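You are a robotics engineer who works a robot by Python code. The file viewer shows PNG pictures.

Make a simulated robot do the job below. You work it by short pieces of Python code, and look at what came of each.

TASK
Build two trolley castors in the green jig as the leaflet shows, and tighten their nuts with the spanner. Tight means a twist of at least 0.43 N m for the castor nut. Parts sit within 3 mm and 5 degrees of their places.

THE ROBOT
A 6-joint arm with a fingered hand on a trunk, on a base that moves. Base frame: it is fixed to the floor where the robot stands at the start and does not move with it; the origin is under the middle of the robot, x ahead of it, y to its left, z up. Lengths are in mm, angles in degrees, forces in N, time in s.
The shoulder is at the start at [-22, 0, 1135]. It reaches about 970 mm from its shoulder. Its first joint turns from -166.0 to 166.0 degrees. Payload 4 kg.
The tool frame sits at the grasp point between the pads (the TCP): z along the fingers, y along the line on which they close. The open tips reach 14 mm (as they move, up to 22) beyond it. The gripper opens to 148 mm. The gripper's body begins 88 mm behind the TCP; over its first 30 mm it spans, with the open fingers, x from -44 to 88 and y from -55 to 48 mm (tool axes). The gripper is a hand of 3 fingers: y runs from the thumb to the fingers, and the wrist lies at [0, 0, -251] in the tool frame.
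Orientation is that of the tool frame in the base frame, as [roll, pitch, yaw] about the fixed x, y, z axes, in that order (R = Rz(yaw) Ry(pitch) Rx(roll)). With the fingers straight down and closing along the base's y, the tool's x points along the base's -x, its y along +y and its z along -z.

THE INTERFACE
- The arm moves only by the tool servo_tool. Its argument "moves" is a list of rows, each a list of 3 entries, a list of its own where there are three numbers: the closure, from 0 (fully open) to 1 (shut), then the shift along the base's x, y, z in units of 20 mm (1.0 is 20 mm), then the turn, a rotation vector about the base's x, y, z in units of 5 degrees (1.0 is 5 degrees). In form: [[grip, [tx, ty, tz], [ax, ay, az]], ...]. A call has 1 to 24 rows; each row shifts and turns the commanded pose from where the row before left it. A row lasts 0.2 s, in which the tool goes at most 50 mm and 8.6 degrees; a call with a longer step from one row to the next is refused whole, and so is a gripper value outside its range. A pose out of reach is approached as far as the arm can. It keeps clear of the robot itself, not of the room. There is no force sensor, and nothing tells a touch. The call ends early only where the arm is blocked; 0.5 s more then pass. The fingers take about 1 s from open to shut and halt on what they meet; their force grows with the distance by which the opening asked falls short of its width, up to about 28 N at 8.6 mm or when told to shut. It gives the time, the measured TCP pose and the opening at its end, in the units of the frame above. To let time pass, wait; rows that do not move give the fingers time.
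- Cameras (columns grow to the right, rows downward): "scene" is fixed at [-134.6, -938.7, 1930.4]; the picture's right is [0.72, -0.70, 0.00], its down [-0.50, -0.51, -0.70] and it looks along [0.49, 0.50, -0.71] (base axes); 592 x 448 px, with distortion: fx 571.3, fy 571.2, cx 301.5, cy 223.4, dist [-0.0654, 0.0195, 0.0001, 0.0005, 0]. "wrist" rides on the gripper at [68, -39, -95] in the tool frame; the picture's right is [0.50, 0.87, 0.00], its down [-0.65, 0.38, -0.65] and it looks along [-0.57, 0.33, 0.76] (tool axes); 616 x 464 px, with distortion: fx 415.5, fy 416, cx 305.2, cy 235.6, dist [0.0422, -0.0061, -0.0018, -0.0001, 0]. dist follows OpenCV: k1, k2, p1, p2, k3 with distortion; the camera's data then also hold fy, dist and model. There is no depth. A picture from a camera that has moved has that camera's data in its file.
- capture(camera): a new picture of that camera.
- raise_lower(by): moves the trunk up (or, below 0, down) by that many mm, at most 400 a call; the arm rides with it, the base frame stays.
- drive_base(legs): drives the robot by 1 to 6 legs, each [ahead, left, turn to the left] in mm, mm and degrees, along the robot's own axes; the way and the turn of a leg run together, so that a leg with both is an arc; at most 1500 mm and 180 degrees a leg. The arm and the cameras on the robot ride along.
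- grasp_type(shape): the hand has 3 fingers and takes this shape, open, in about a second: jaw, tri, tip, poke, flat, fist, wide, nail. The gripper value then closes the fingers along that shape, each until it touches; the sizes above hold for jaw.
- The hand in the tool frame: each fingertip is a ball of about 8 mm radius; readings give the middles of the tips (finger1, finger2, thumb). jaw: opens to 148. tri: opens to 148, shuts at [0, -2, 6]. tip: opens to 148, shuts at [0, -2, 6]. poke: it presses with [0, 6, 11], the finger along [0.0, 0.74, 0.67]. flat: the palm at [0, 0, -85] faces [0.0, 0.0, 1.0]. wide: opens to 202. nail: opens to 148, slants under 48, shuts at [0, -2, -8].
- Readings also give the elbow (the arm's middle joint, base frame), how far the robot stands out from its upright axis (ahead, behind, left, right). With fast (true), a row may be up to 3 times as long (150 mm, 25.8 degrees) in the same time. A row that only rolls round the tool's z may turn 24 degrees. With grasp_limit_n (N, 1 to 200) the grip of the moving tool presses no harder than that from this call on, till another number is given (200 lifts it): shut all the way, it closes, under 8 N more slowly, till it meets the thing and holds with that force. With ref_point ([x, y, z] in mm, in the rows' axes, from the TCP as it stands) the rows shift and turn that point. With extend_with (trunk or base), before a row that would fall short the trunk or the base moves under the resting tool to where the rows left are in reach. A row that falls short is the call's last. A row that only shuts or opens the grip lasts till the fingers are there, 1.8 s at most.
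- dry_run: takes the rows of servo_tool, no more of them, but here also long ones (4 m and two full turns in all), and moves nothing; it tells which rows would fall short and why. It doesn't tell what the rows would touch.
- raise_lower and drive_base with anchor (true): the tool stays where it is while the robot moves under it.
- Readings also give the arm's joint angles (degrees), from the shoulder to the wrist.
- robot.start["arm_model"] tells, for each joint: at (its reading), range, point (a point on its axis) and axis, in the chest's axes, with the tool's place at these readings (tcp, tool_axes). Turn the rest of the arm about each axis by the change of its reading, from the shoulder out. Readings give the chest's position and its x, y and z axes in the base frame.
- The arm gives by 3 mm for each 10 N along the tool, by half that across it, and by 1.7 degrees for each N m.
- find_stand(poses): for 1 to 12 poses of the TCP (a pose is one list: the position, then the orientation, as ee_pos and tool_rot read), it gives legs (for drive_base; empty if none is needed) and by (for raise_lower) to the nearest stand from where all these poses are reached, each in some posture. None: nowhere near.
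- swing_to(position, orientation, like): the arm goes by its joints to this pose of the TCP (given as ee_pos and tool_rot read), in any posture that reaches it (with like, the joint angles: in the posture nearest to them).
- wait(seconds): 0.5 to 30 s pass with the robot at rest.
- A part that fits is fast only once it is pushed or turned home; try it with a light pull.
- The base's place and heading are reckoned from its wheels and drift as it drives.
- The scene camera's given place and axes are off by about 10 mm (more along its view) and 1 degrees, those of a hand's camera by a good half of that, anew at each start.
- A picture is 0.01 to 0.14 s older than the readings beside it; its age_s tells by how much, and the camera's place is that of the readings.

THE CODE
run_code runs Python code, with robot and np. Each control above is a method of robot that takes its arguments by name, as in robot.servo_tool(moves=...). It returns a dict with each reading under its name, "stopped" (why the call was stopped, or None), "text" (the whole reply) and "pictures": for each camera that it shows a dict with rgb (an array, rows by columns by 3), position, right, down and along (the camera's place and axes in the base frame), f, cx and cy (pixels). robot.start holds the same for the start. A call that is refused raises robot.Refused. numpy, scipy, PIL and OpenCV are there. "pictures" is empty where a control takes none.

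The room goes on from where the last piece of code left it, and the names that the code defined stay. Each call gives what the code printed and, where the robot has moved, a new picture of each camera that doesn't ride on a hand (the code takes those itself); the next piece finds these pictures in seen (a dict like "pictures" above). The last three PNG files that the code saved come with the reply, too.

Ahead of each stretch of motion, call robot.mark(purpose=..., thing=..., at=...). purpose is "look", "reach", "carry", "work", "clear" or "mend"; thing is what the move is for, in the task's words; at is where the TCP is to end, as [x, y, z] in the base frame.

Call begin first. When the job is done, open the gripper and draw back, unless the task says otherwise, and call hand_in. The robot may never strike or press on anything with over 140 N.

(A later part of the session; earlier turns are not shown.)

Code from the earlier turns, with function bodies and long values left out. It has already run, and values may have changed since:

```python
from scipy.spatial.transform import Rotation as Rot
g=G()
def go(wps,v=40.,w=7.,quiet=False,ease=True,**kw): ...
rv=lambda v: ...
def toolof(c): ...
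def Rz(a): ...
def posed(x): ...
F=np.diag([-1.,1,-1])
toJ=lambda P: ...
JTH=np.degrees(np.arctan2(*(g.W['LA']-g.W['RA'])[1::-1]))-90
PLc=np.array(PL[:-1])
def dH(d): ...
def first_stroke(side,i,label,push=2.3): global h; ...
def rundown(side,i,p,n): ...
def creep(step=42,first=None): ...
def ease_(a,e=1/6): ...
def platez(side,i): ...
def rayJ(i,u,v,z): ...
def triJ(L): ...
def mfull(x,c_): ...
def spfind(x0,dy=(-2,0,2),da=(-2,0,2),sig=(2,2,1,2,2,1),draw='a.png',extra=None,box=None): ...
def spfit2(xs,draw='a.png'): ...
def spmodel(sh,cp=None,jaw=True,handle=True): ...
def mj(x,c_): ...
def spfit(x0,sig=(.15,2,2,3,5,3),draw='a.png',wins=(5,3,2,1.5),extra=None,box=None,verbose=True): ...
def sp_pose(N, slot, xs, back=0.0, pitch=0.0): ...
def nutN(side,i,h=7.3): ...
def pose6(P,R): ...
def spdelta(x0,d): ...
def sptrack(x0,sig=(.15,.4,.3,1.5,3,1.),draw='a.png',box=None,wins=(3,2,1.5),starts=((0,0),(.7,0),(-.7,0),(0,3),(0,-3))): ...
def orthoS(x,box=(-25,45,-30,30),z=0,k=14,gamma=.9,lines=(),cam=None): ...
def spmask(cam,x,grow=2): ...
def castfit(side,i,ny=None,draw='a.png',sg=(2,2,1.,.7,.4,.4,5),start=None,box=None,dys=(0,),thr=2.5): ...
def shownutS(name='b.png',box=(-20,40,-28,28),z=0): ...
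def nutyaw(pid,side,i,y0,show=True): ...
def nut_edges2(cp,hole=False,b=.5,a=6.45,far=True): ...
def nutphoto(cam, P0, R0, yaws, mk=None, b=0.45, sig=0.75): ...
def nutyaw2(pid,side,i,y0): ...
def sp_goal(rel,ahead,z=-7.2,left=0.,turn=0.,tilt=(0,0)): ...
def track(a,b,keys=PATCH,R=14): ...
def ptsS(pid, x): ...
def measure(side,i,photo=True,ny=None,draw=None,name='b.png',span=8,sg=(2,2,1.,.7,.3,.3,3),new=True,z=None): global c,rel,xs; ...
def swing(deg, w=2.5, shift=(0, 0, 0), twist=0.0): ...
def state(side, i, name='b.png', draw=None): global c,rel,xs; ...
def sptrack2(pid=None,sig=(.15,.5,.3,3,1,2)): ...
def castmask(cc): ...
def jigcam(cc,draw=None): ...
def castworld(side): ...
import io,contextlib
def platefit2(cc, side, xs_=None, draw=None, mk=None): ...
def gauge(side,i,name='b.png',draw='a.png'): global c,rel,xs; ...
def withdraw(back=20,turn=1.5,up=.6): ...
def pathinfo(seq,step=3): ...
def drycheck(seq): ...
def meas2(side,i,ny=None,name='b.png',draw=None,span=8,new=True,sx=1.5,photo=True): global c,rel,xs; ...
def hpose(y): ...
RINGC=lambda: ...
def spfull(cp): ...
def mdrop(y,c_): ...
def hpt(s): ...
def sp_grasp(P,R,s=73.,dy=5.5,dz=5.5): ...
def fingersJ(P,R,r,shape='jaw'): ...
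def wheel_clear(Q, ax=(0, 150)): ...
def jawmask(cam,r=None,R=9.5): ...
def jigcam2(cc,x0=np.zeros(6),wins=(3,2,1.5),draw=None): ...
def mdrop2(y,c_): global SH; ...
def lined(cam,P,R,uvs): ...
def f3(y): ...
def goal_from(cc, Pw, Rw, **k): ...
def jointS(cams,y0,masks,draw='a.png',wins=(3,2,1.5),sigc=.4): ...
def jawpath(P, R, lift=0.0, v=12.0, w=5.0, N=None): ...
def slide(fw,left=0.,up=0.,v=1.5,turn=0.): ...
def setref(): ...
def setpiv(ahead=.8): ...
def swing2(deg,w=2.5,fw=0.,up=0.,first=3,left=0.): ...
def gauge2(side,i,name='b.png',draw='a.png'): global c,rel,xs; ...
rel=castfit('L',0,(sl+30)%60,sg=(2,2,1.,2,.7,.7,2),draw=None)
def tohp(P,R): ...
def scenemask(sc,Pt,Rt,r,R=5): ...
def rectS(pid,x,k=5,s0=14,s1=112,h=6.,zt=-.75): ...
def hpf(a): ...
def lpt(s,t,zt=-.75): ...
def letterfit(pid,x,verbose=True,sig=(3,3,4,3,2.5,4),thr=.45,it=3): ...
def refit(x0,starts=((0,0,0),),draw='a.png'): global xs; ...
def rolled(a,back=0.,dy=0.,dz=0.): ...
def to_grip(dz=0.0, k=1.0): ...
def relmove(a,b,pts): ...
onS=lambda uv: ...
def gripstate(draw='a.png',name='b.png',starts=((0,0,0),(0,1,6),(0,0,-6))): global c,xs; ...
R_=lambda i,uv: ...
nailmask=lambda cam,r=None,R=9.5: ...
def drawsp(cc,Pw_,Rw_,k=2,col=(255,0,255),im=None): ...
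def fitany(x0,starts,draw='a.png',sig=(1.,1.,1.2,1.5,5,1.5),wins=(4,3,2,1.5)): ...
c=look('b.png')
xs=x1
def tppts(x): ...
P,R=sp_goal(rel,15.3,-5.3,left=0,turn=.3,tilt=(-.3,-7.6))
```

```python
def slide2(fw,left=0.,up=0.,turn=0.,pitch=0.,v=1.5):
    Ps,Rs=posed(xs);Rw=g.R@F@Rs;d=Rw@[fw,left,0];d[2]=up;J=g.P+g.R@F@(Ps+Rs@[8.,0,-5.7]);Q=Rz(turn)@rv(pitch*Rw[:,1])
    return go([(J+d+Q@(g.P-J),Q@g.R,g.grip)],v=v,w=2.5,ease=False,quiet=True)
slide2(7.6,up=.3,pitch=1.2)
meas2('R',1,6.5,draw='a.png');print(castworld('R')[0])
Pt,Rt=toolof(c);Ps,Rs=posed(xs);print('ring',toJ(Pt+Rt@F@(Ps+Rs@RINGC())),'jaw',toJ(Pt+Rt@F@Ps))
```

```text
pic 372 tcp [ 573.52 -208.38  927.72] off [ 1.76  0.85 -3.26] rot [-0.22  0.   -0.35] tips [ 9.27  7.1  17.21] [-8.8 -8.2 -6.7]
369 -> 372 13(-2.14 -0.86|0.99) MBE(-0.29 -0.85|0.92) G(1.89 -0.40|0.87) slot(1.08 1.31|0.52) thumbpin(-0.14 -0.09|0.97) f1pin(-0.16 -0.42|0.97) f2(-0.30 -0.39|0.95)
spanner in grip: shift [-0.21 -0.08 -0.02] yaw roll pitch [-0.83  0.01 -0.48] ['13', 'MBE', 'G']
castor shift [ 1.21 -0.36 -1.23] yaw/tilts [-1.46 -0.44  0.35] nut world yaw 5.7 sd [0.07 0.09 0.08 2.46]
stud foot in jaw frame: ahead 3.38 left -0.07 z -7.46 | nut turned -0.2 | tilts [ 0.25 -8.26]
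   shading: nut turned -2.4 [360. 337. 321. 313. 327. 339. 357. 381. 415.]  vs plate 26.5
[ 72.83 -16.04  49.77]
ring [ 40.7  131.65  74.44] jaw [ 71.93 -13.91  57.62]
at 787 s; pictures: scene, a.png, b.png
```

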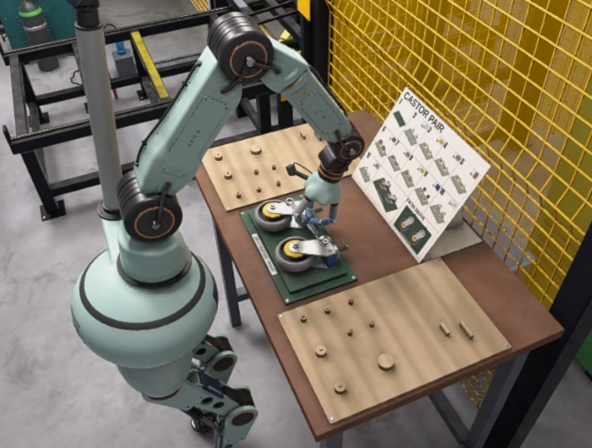

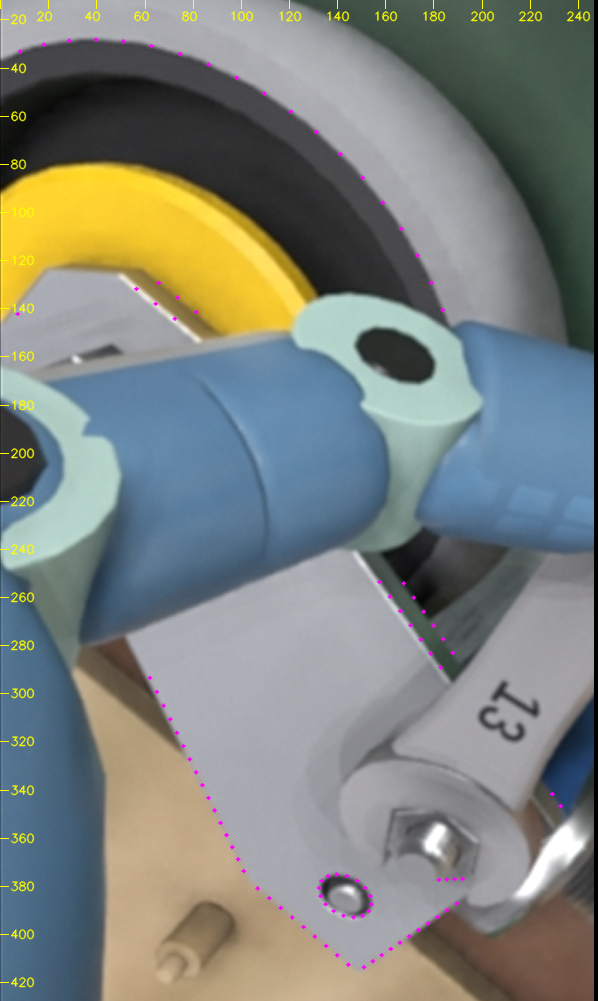

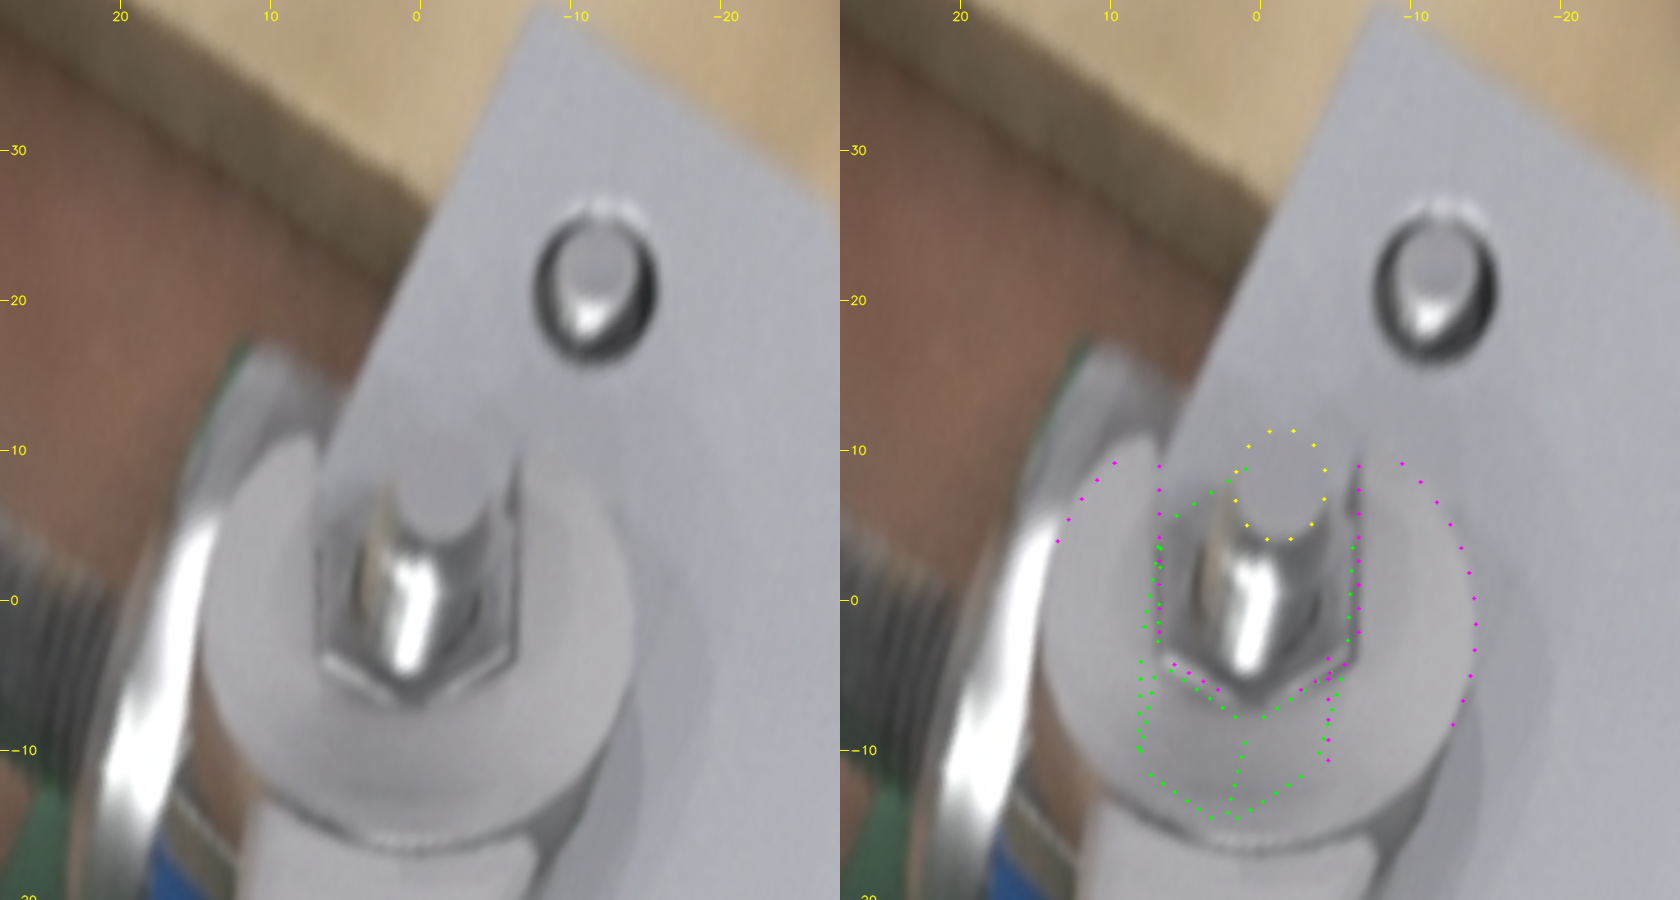

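```python
setref();setpiv(0.)
robot.mark(purpose='work',thing='tighten the right castor\'s rear nut',at=[float(v) for v in g.piv+Rz(-100)@(g.P-g.piv)])
swing2(4,fw=-1.3)
gauge2('R',1)
```

```text
pic 373 tcp [ 576.39 -210.54  928.08] off [-0.19 -1.33 -2.9 ] rot [-0.27  0.13 -0.09] tips [ 9.27  7.36 17.21] [-8.8 -9.3 -6.7]
efit n 3 med 0.08 in 1.00 x [ 0.3  -0.12  0.13 -0.03 -0.04  0.02] sd [0.86 1.15 1.15 0.24 0.22 0.24]
372 -> 373 13(0.75 0.34|0.97) MBE(-0.03 -0.39|0.96) G(-1.05 -1.62|0.90) thumbpin(-0.26 -0.14|0.97) f1pin(0.08 -0.56|0.97) f2(0.04 -0.42|0.97)
   in grip: patches [-0.16 -0.15  0.07  0.52  0.05 -0.06] ['13', 'MBE', 'G'] mean with edges [-0.21 -0.15  0.17  0.53  0.7  -0.12]
   nut in jaw [ 3.72 -0.14 -7.79] nut J [ 72.54 -17.68  50.39] castor rot [-0.45  0.69 -2.51]
>> swung 4.0 jaw azimuth 294.0 | thumb -0.3 px | hand lag jig -0.06 readings 0.24 up -2.75 [1.0, 24.6, 0.0, 115.3, 5.4, 52.1, -14.9]
at 788 s; pictures: scene, a.png, b.png
```

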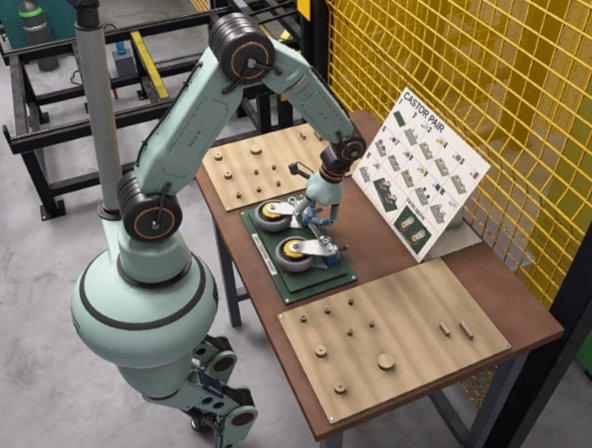

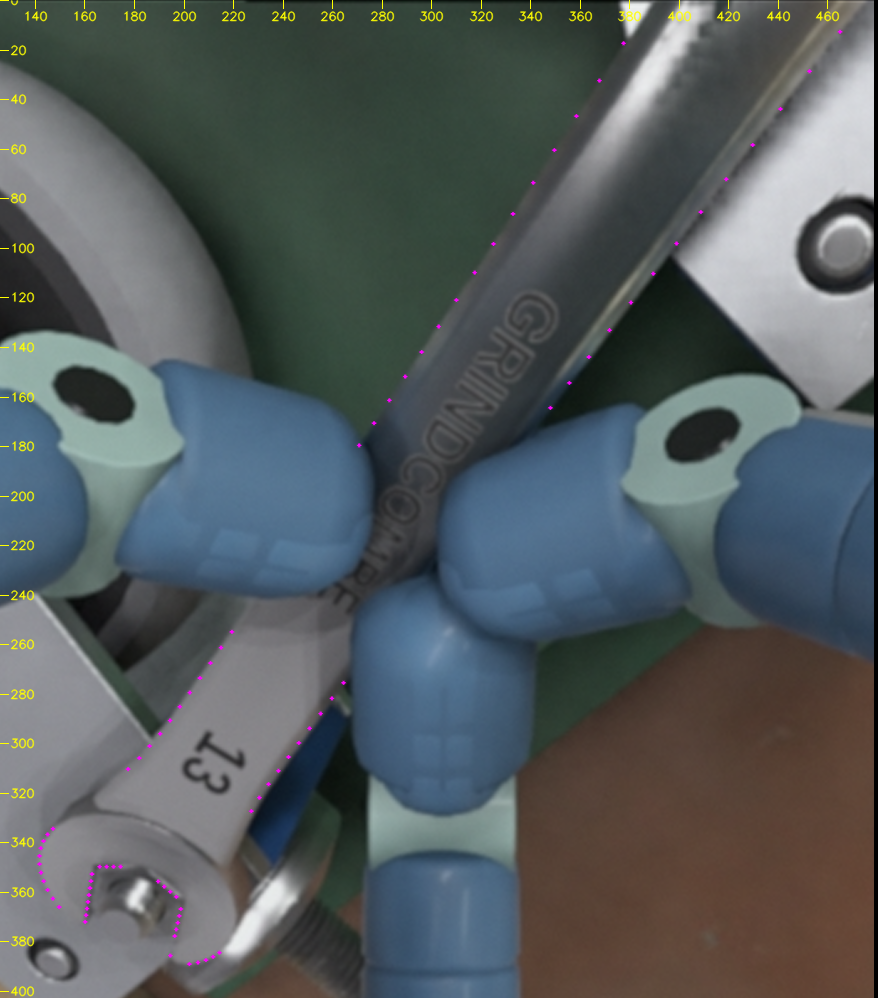

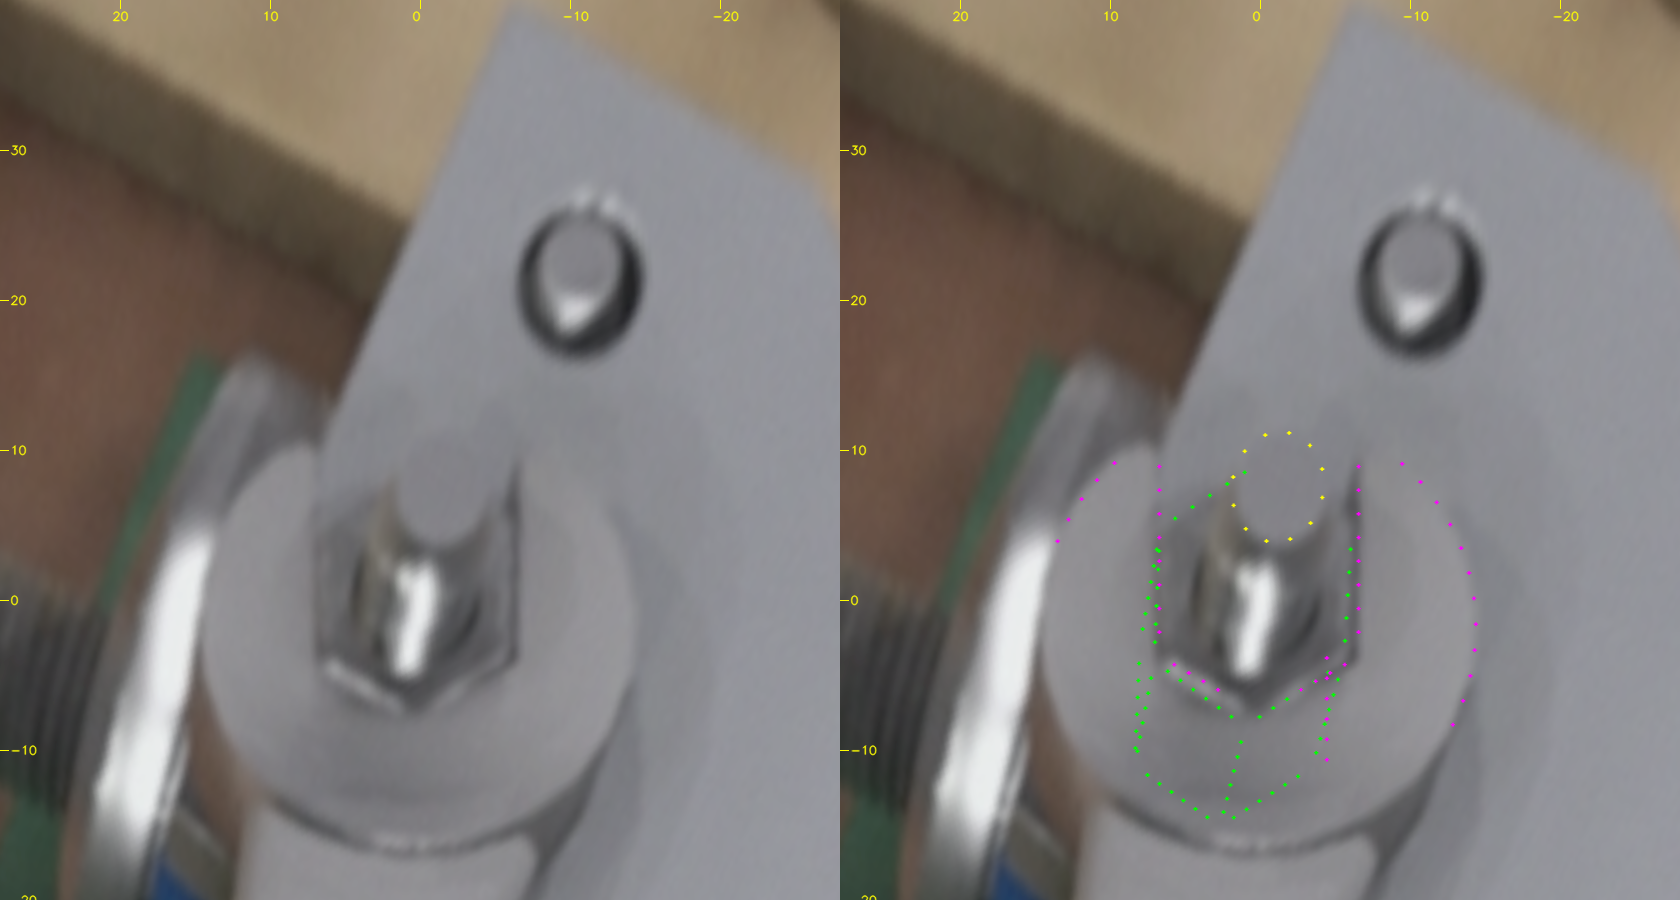

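```python
def gauge3(side,i):
    with contextlib.redirect_stdout(io.StringIO()) as f: gauge2(side,i)
    h=g.hist[-1];Sj,Rj=castworld(side);Pt,Rt=toolof(c)
    print('sw %.0f az %.1f lag jig %.1f read %.1f | thumb %.1f %.1f | grip shift %.2f %.2f %.2f yaw %.2f roll %.1f pitch %.1f | nut in jaw %.1f %.1f %.1f | castor yaw %.1f'%(*h[2:14],*rel[:3],np.degrees(Rot.from_matrix(Rj).as_rotvec())[2]));return h
def turn_until(side,i,n,step=4.,ylim=-1.3,tlim=-2.5):
    for k in range(n):
        y0=np.median([h[11] for h in g.hist[-4:] if h[:2]==(side,i)]);swing2(step);h=gauge3(side,i)
        if h[6]<tlim or h[11]<y0+ylim or h[5]>3. or h[11]<-2.2 or rel[0]>5.5 or rel[2]<-9.2: print('stop');break
turn_until('R',1,6)
```

```text
sw 8 az 290.3 lag jig 0.1 read -1.4 | thumb -0.3 -0.2 | grip shift -0.19 -0.20 0.15 yaw 1.06 roll 0.6 pitch -0.1 | nut in jaw 3.7 -0.1 -7.8 | castor yaw -2.8
sw 12 az 286.0 lag jig -1.3 read -1.6 | thumb -0.2 -0.2 | grip shift -0.25 -0.11 0.18 yaw 0.58 roll 0.3 pitch -0.4 | nut in jaw 4.2 -0.2 -8.2 | castor yaw -2.5
sw 16 az 282.9 lag jig 0.2 read -0.4 | thumb -0.9 -0.6 | grip shift -0.10 -0.19 -0.11 yaw 1.57 roll 0.3 pitch -0.6 | nut in jaw 3.9 -0.3 -8.1 | castor yaw -2.5
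sw 20 az 279.3 lag jig 0.4 read -0.3 | thumb -1.1 -0.7 | grip shift -0.44 -0.26 0.27 yaw 1.58 roll 0.2 pitch -0.2 | nut in jaw 4.4 -0.3 -8.4 | castor yaw -2.6
sw 24 az 275.1 lag jig -1.0 read -0.5 | thumb -1.4 -0.7 | grip shift -0.39 -0.33 0.19 yaw 1.48 roll -0.3 pitch -0.4 | nut in jaw 4.2 -0.1 -8.5 | castor yaw -2.2
sw 28 az 271.7 lag jig -0.4 read -1.0 | thumb -1.6 -1.0 | grip shift -0.41 -0.37 0.30 yaw 2.00 roll -0.2 pitch -0.7 | nut in jaw 4.1 -0.1 -8.5 | castor yaw -2.5
at 793 s; pictures: scene, a.png, b.png
```

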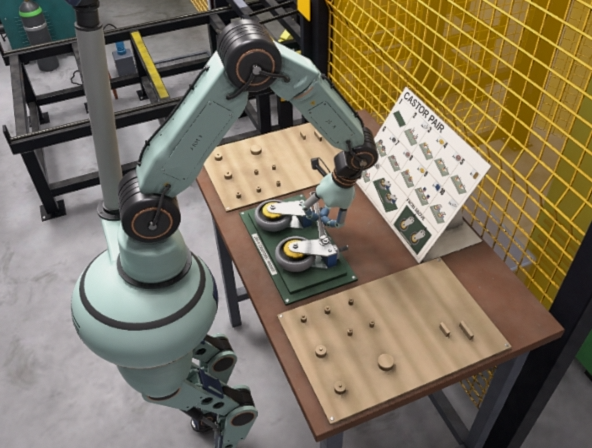

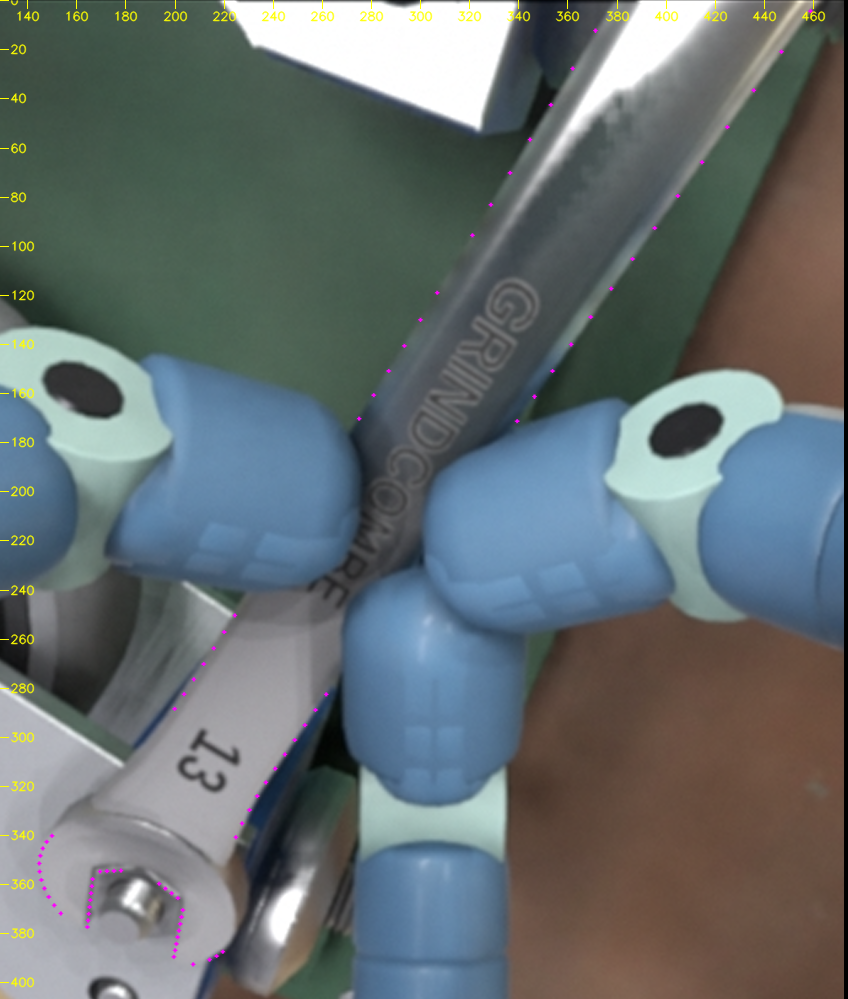

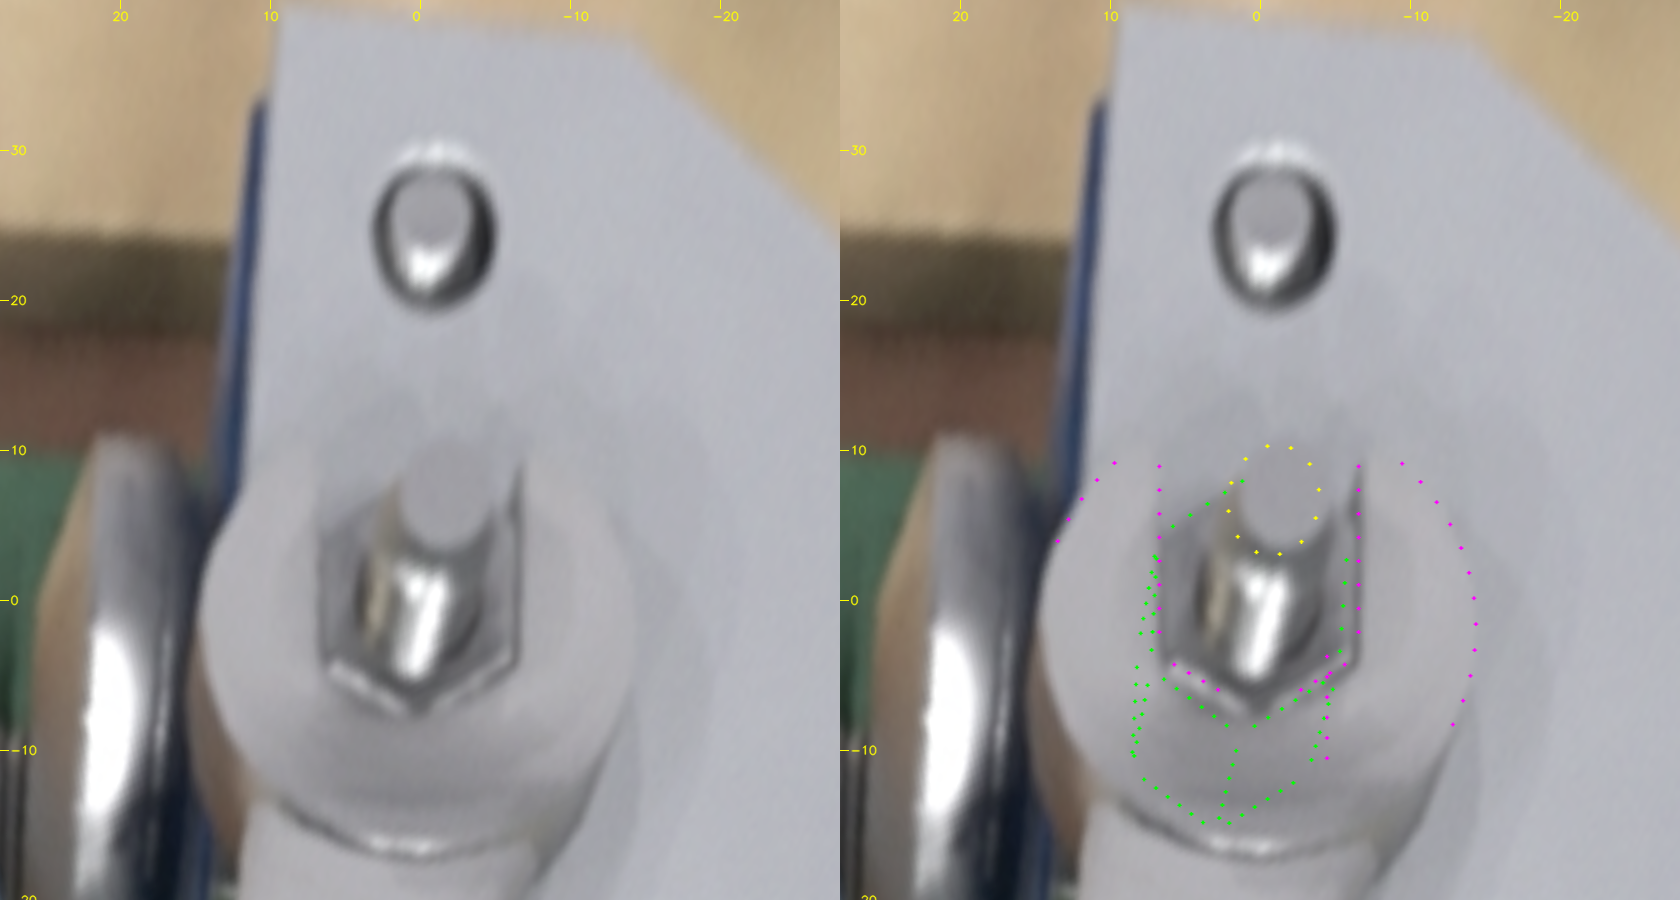

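```python
a0=np.radians(297+JTH);g.piv=g.piv+1.5*np.array([np.cos(a0),np.sin(a0),0])
def turn_until(side,i,n,step=4.,ylim=1.2,tlim=-3.2,ymax=3.3,**k):
    for _ in range(n):
        hs=[h for h in g.hist[-4:] if h[:2]==(side,i)];y0=np.median([h[11] for h in hs]);t0=hs[-1][6];swing2(step,**k);k={};h=gauge3(side,i)
        if h[6]<tlim or h[6]<t0-1.2 or h[11]>y0+ylim or h[5]>2.5 or h[11]>ymax or rel[0]>5.8 or rel[2]<-9.6: print('stop');break
turn_until('R',1,8,left=.7,up=-.3)
```

```text
sw 32 az 267.7 lag jig 0.9 read 0.7 | thumb -1.8 -1.1 | grip shift -0.31 -0.43 0.21 yaw 2.25 roll -0.1 pitch -1.5 | nut in jaw 4.1 -0.1 -8.6 | castor yaw -2.6
sw 36 az 263.8 lag jig 1.3 read 1.5 | thumb -2.0 -1.1 | grip shift -0.38 -0.51 0.20 yaw 2.42 roll -0.2 pitch -1.1 | nut in jaw 4.6 -0.1 -9.0 | castor yaw -3.0
sw 40 az 259.4 lag jig 1.3 read 0.9 | thumb -2.2 -1.2 | grip shift -0.55 -0.68 0.36 yaw 2.04 roll 0.7 pitch -0.6 | nut in jaw 1.9 -0.2 -6.7 | castor yaw -2.8
sw 44 az 256.3 lag jig 2.0 read 1.1 | thumb -2.9 -1.5 | grip shift -0.38 -0.73 0.21 yaw 2.83 roll -0.8 pitch -1.1 | nut in jaw 1.5 -0.2 -6.6 | castor yaw -2.3
sw 48 az 252.5 lag jig 1.6 read 1.1 | thumb -3.1 -1.6 | grip shift -0.42 -0.75 0.19 yaw 2.99 roll -0.9 pitch -0.7 | nut in jaw 1.5 -0.1 -6.7 | castor yaw -2.2
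sw 52 az 248.6 lag jig 0.8 read 0.9 | thumb -3.0 -1.6 | grip shift -0.24 -0.75 0.11 yaw 3.13 roll 0.3 pitch -0.6 | nut in jaw 1.8 -0.2 -6.7 | castor yaw -1.8
sw 56 az 243.8 lag jig 0.4 read 0.9 | thumb -3.2 -1.6 | grip shift -0.18 -0.86 0.08 yaw 2.43 roll 0.7 pitch -0.4 | nut in jaw 1.5 -0.2 -6.4 | castor yaw -1.9
sw 60 az 240.7 lag jig 0.8 read -0.4 | thumb -4.1 -2.1 | grip shift -0.29 -1.11 0.03 yaw 3.26 roll 0.6 pitch -0.5 | nut in jaw 1.6 -0.2 -6.5 | castor yaw -1.9
stop
at 798 s; pictures: scene, a.png, b.png
```

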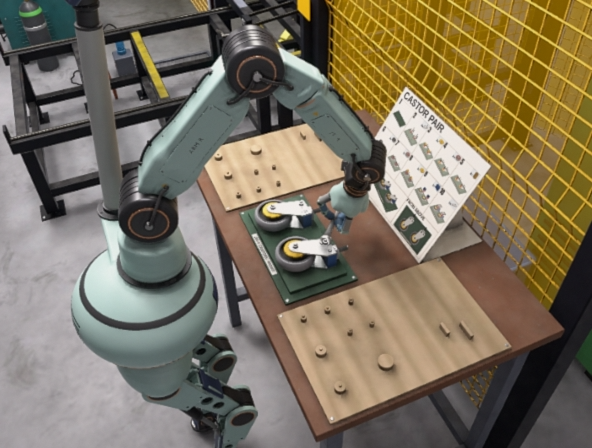

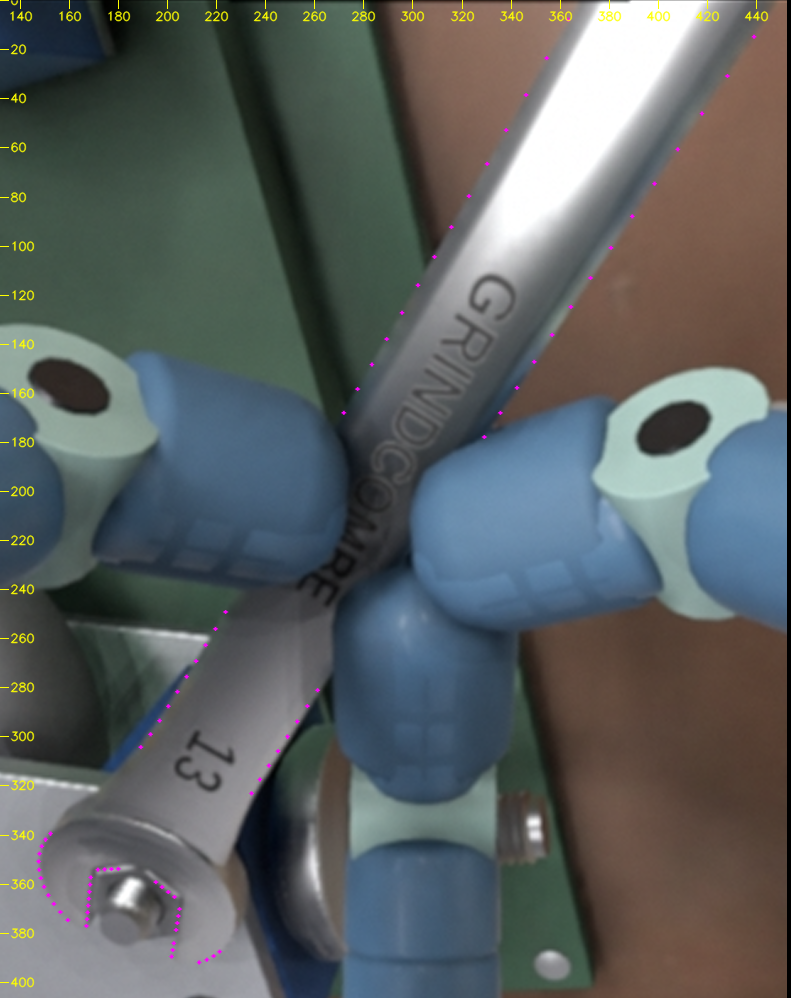

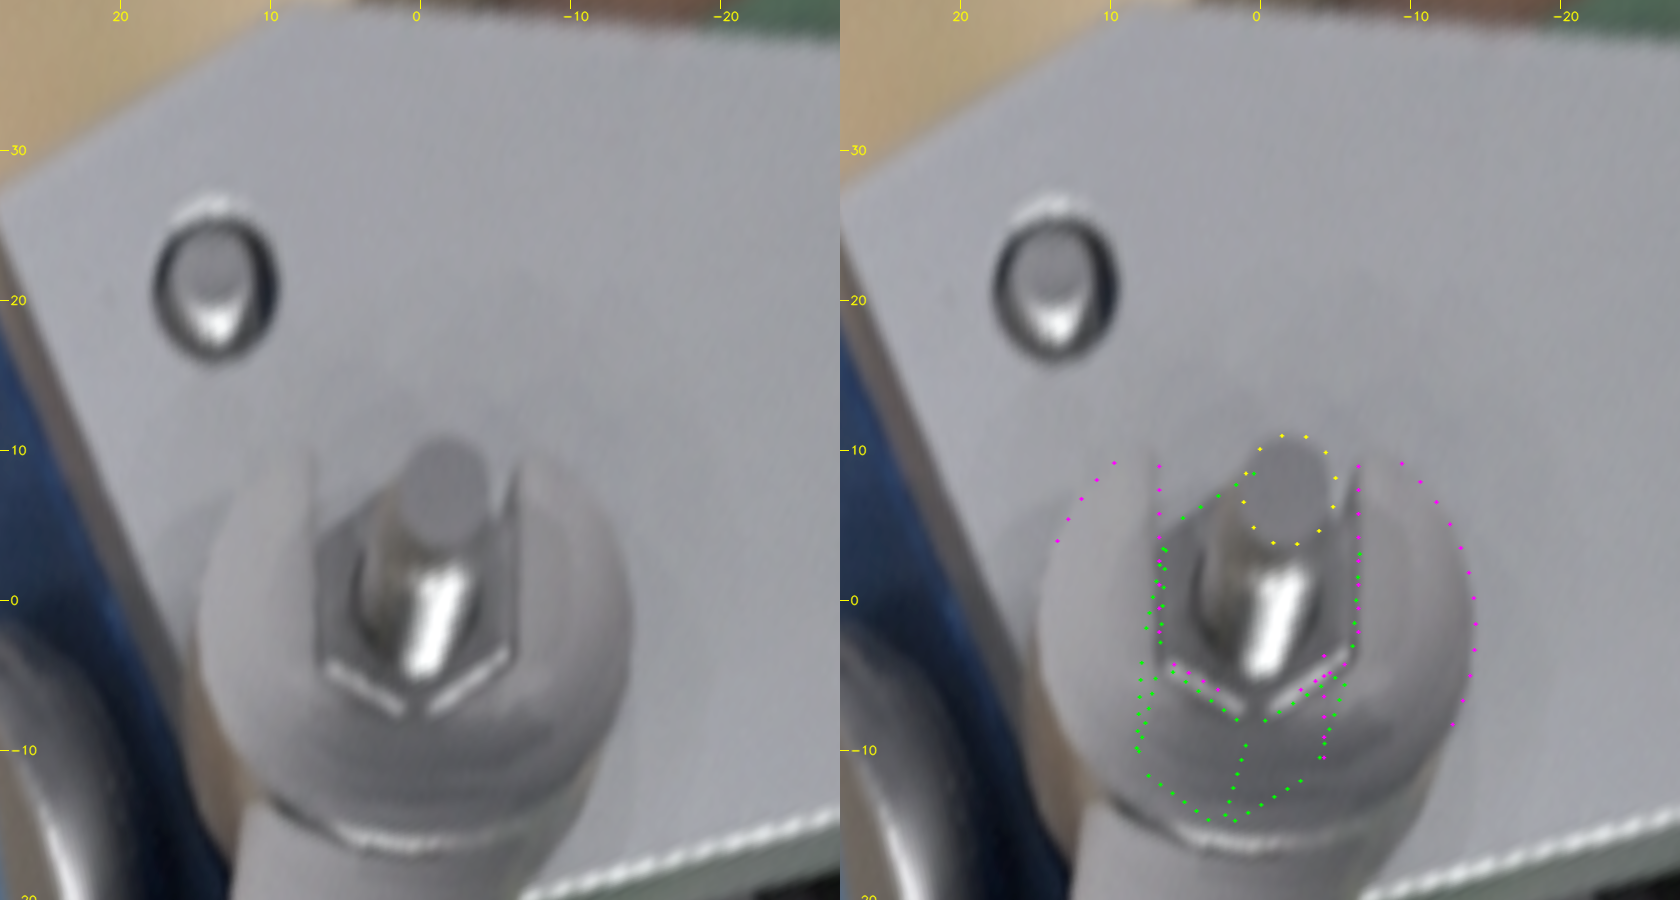

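```python
turn_until('R',1,6,step=3.,tlim=-6.5,ymax=5.,ylim=1.4)
```

```text
sw 63 az 237.2 lag jig 0.8 read 0.1 | thumb -3.5 -2.0 | grip shift -0.11 -0.93 0.05 yaw 2.17 roll 0.7 pitch -0.2 | nut in jaw 1.8 -0.2 -6.6 | castor yaw -1.8
sw 66 az 234.5 lag jig 1.0 read 1.0 | thumb -4.6 -2.5 | grip shift -0.24 -1.26 0.05 yaw 3.17 roll 0.9 pitch -0.7 | nut in jaw 1.8 -0.2 -6.6 | castor yaw -1.9
sw 69 az 231.4 lag jig 0.3 read 0.2 | thumb -4.1 -2.1 | grip shift -0.24 -1.06 0.06 yaw 2.91 roll 0.8 pitch -0.2 | nut in jaw 1.7 -0.2 -6.4 | castor yaw -2.0
sw 72 az 228.0 lag jig 0.1 read -0.0 | thumb -3.7 -2.0 | grip shift -0.18 -0.96 0.03 yaw 2.67 roll 0.6 pitch -0.2 | nut in jaw 1.6 -0.2 -6.3 | castor yaw -1.6
sw 75 az 225.5 lag jig -0.3 read 0.8 | thumb -5.7 -2.9 | grip shift -0.27 -1.48 0.11 yaw 3.09 roll 0.8 pitch -0.8 | nut in jaw 3.4 -0.2 -7.9 | castor yaw -1.8
stop
at 802 s; pictures: scene, a.png, b.png
```

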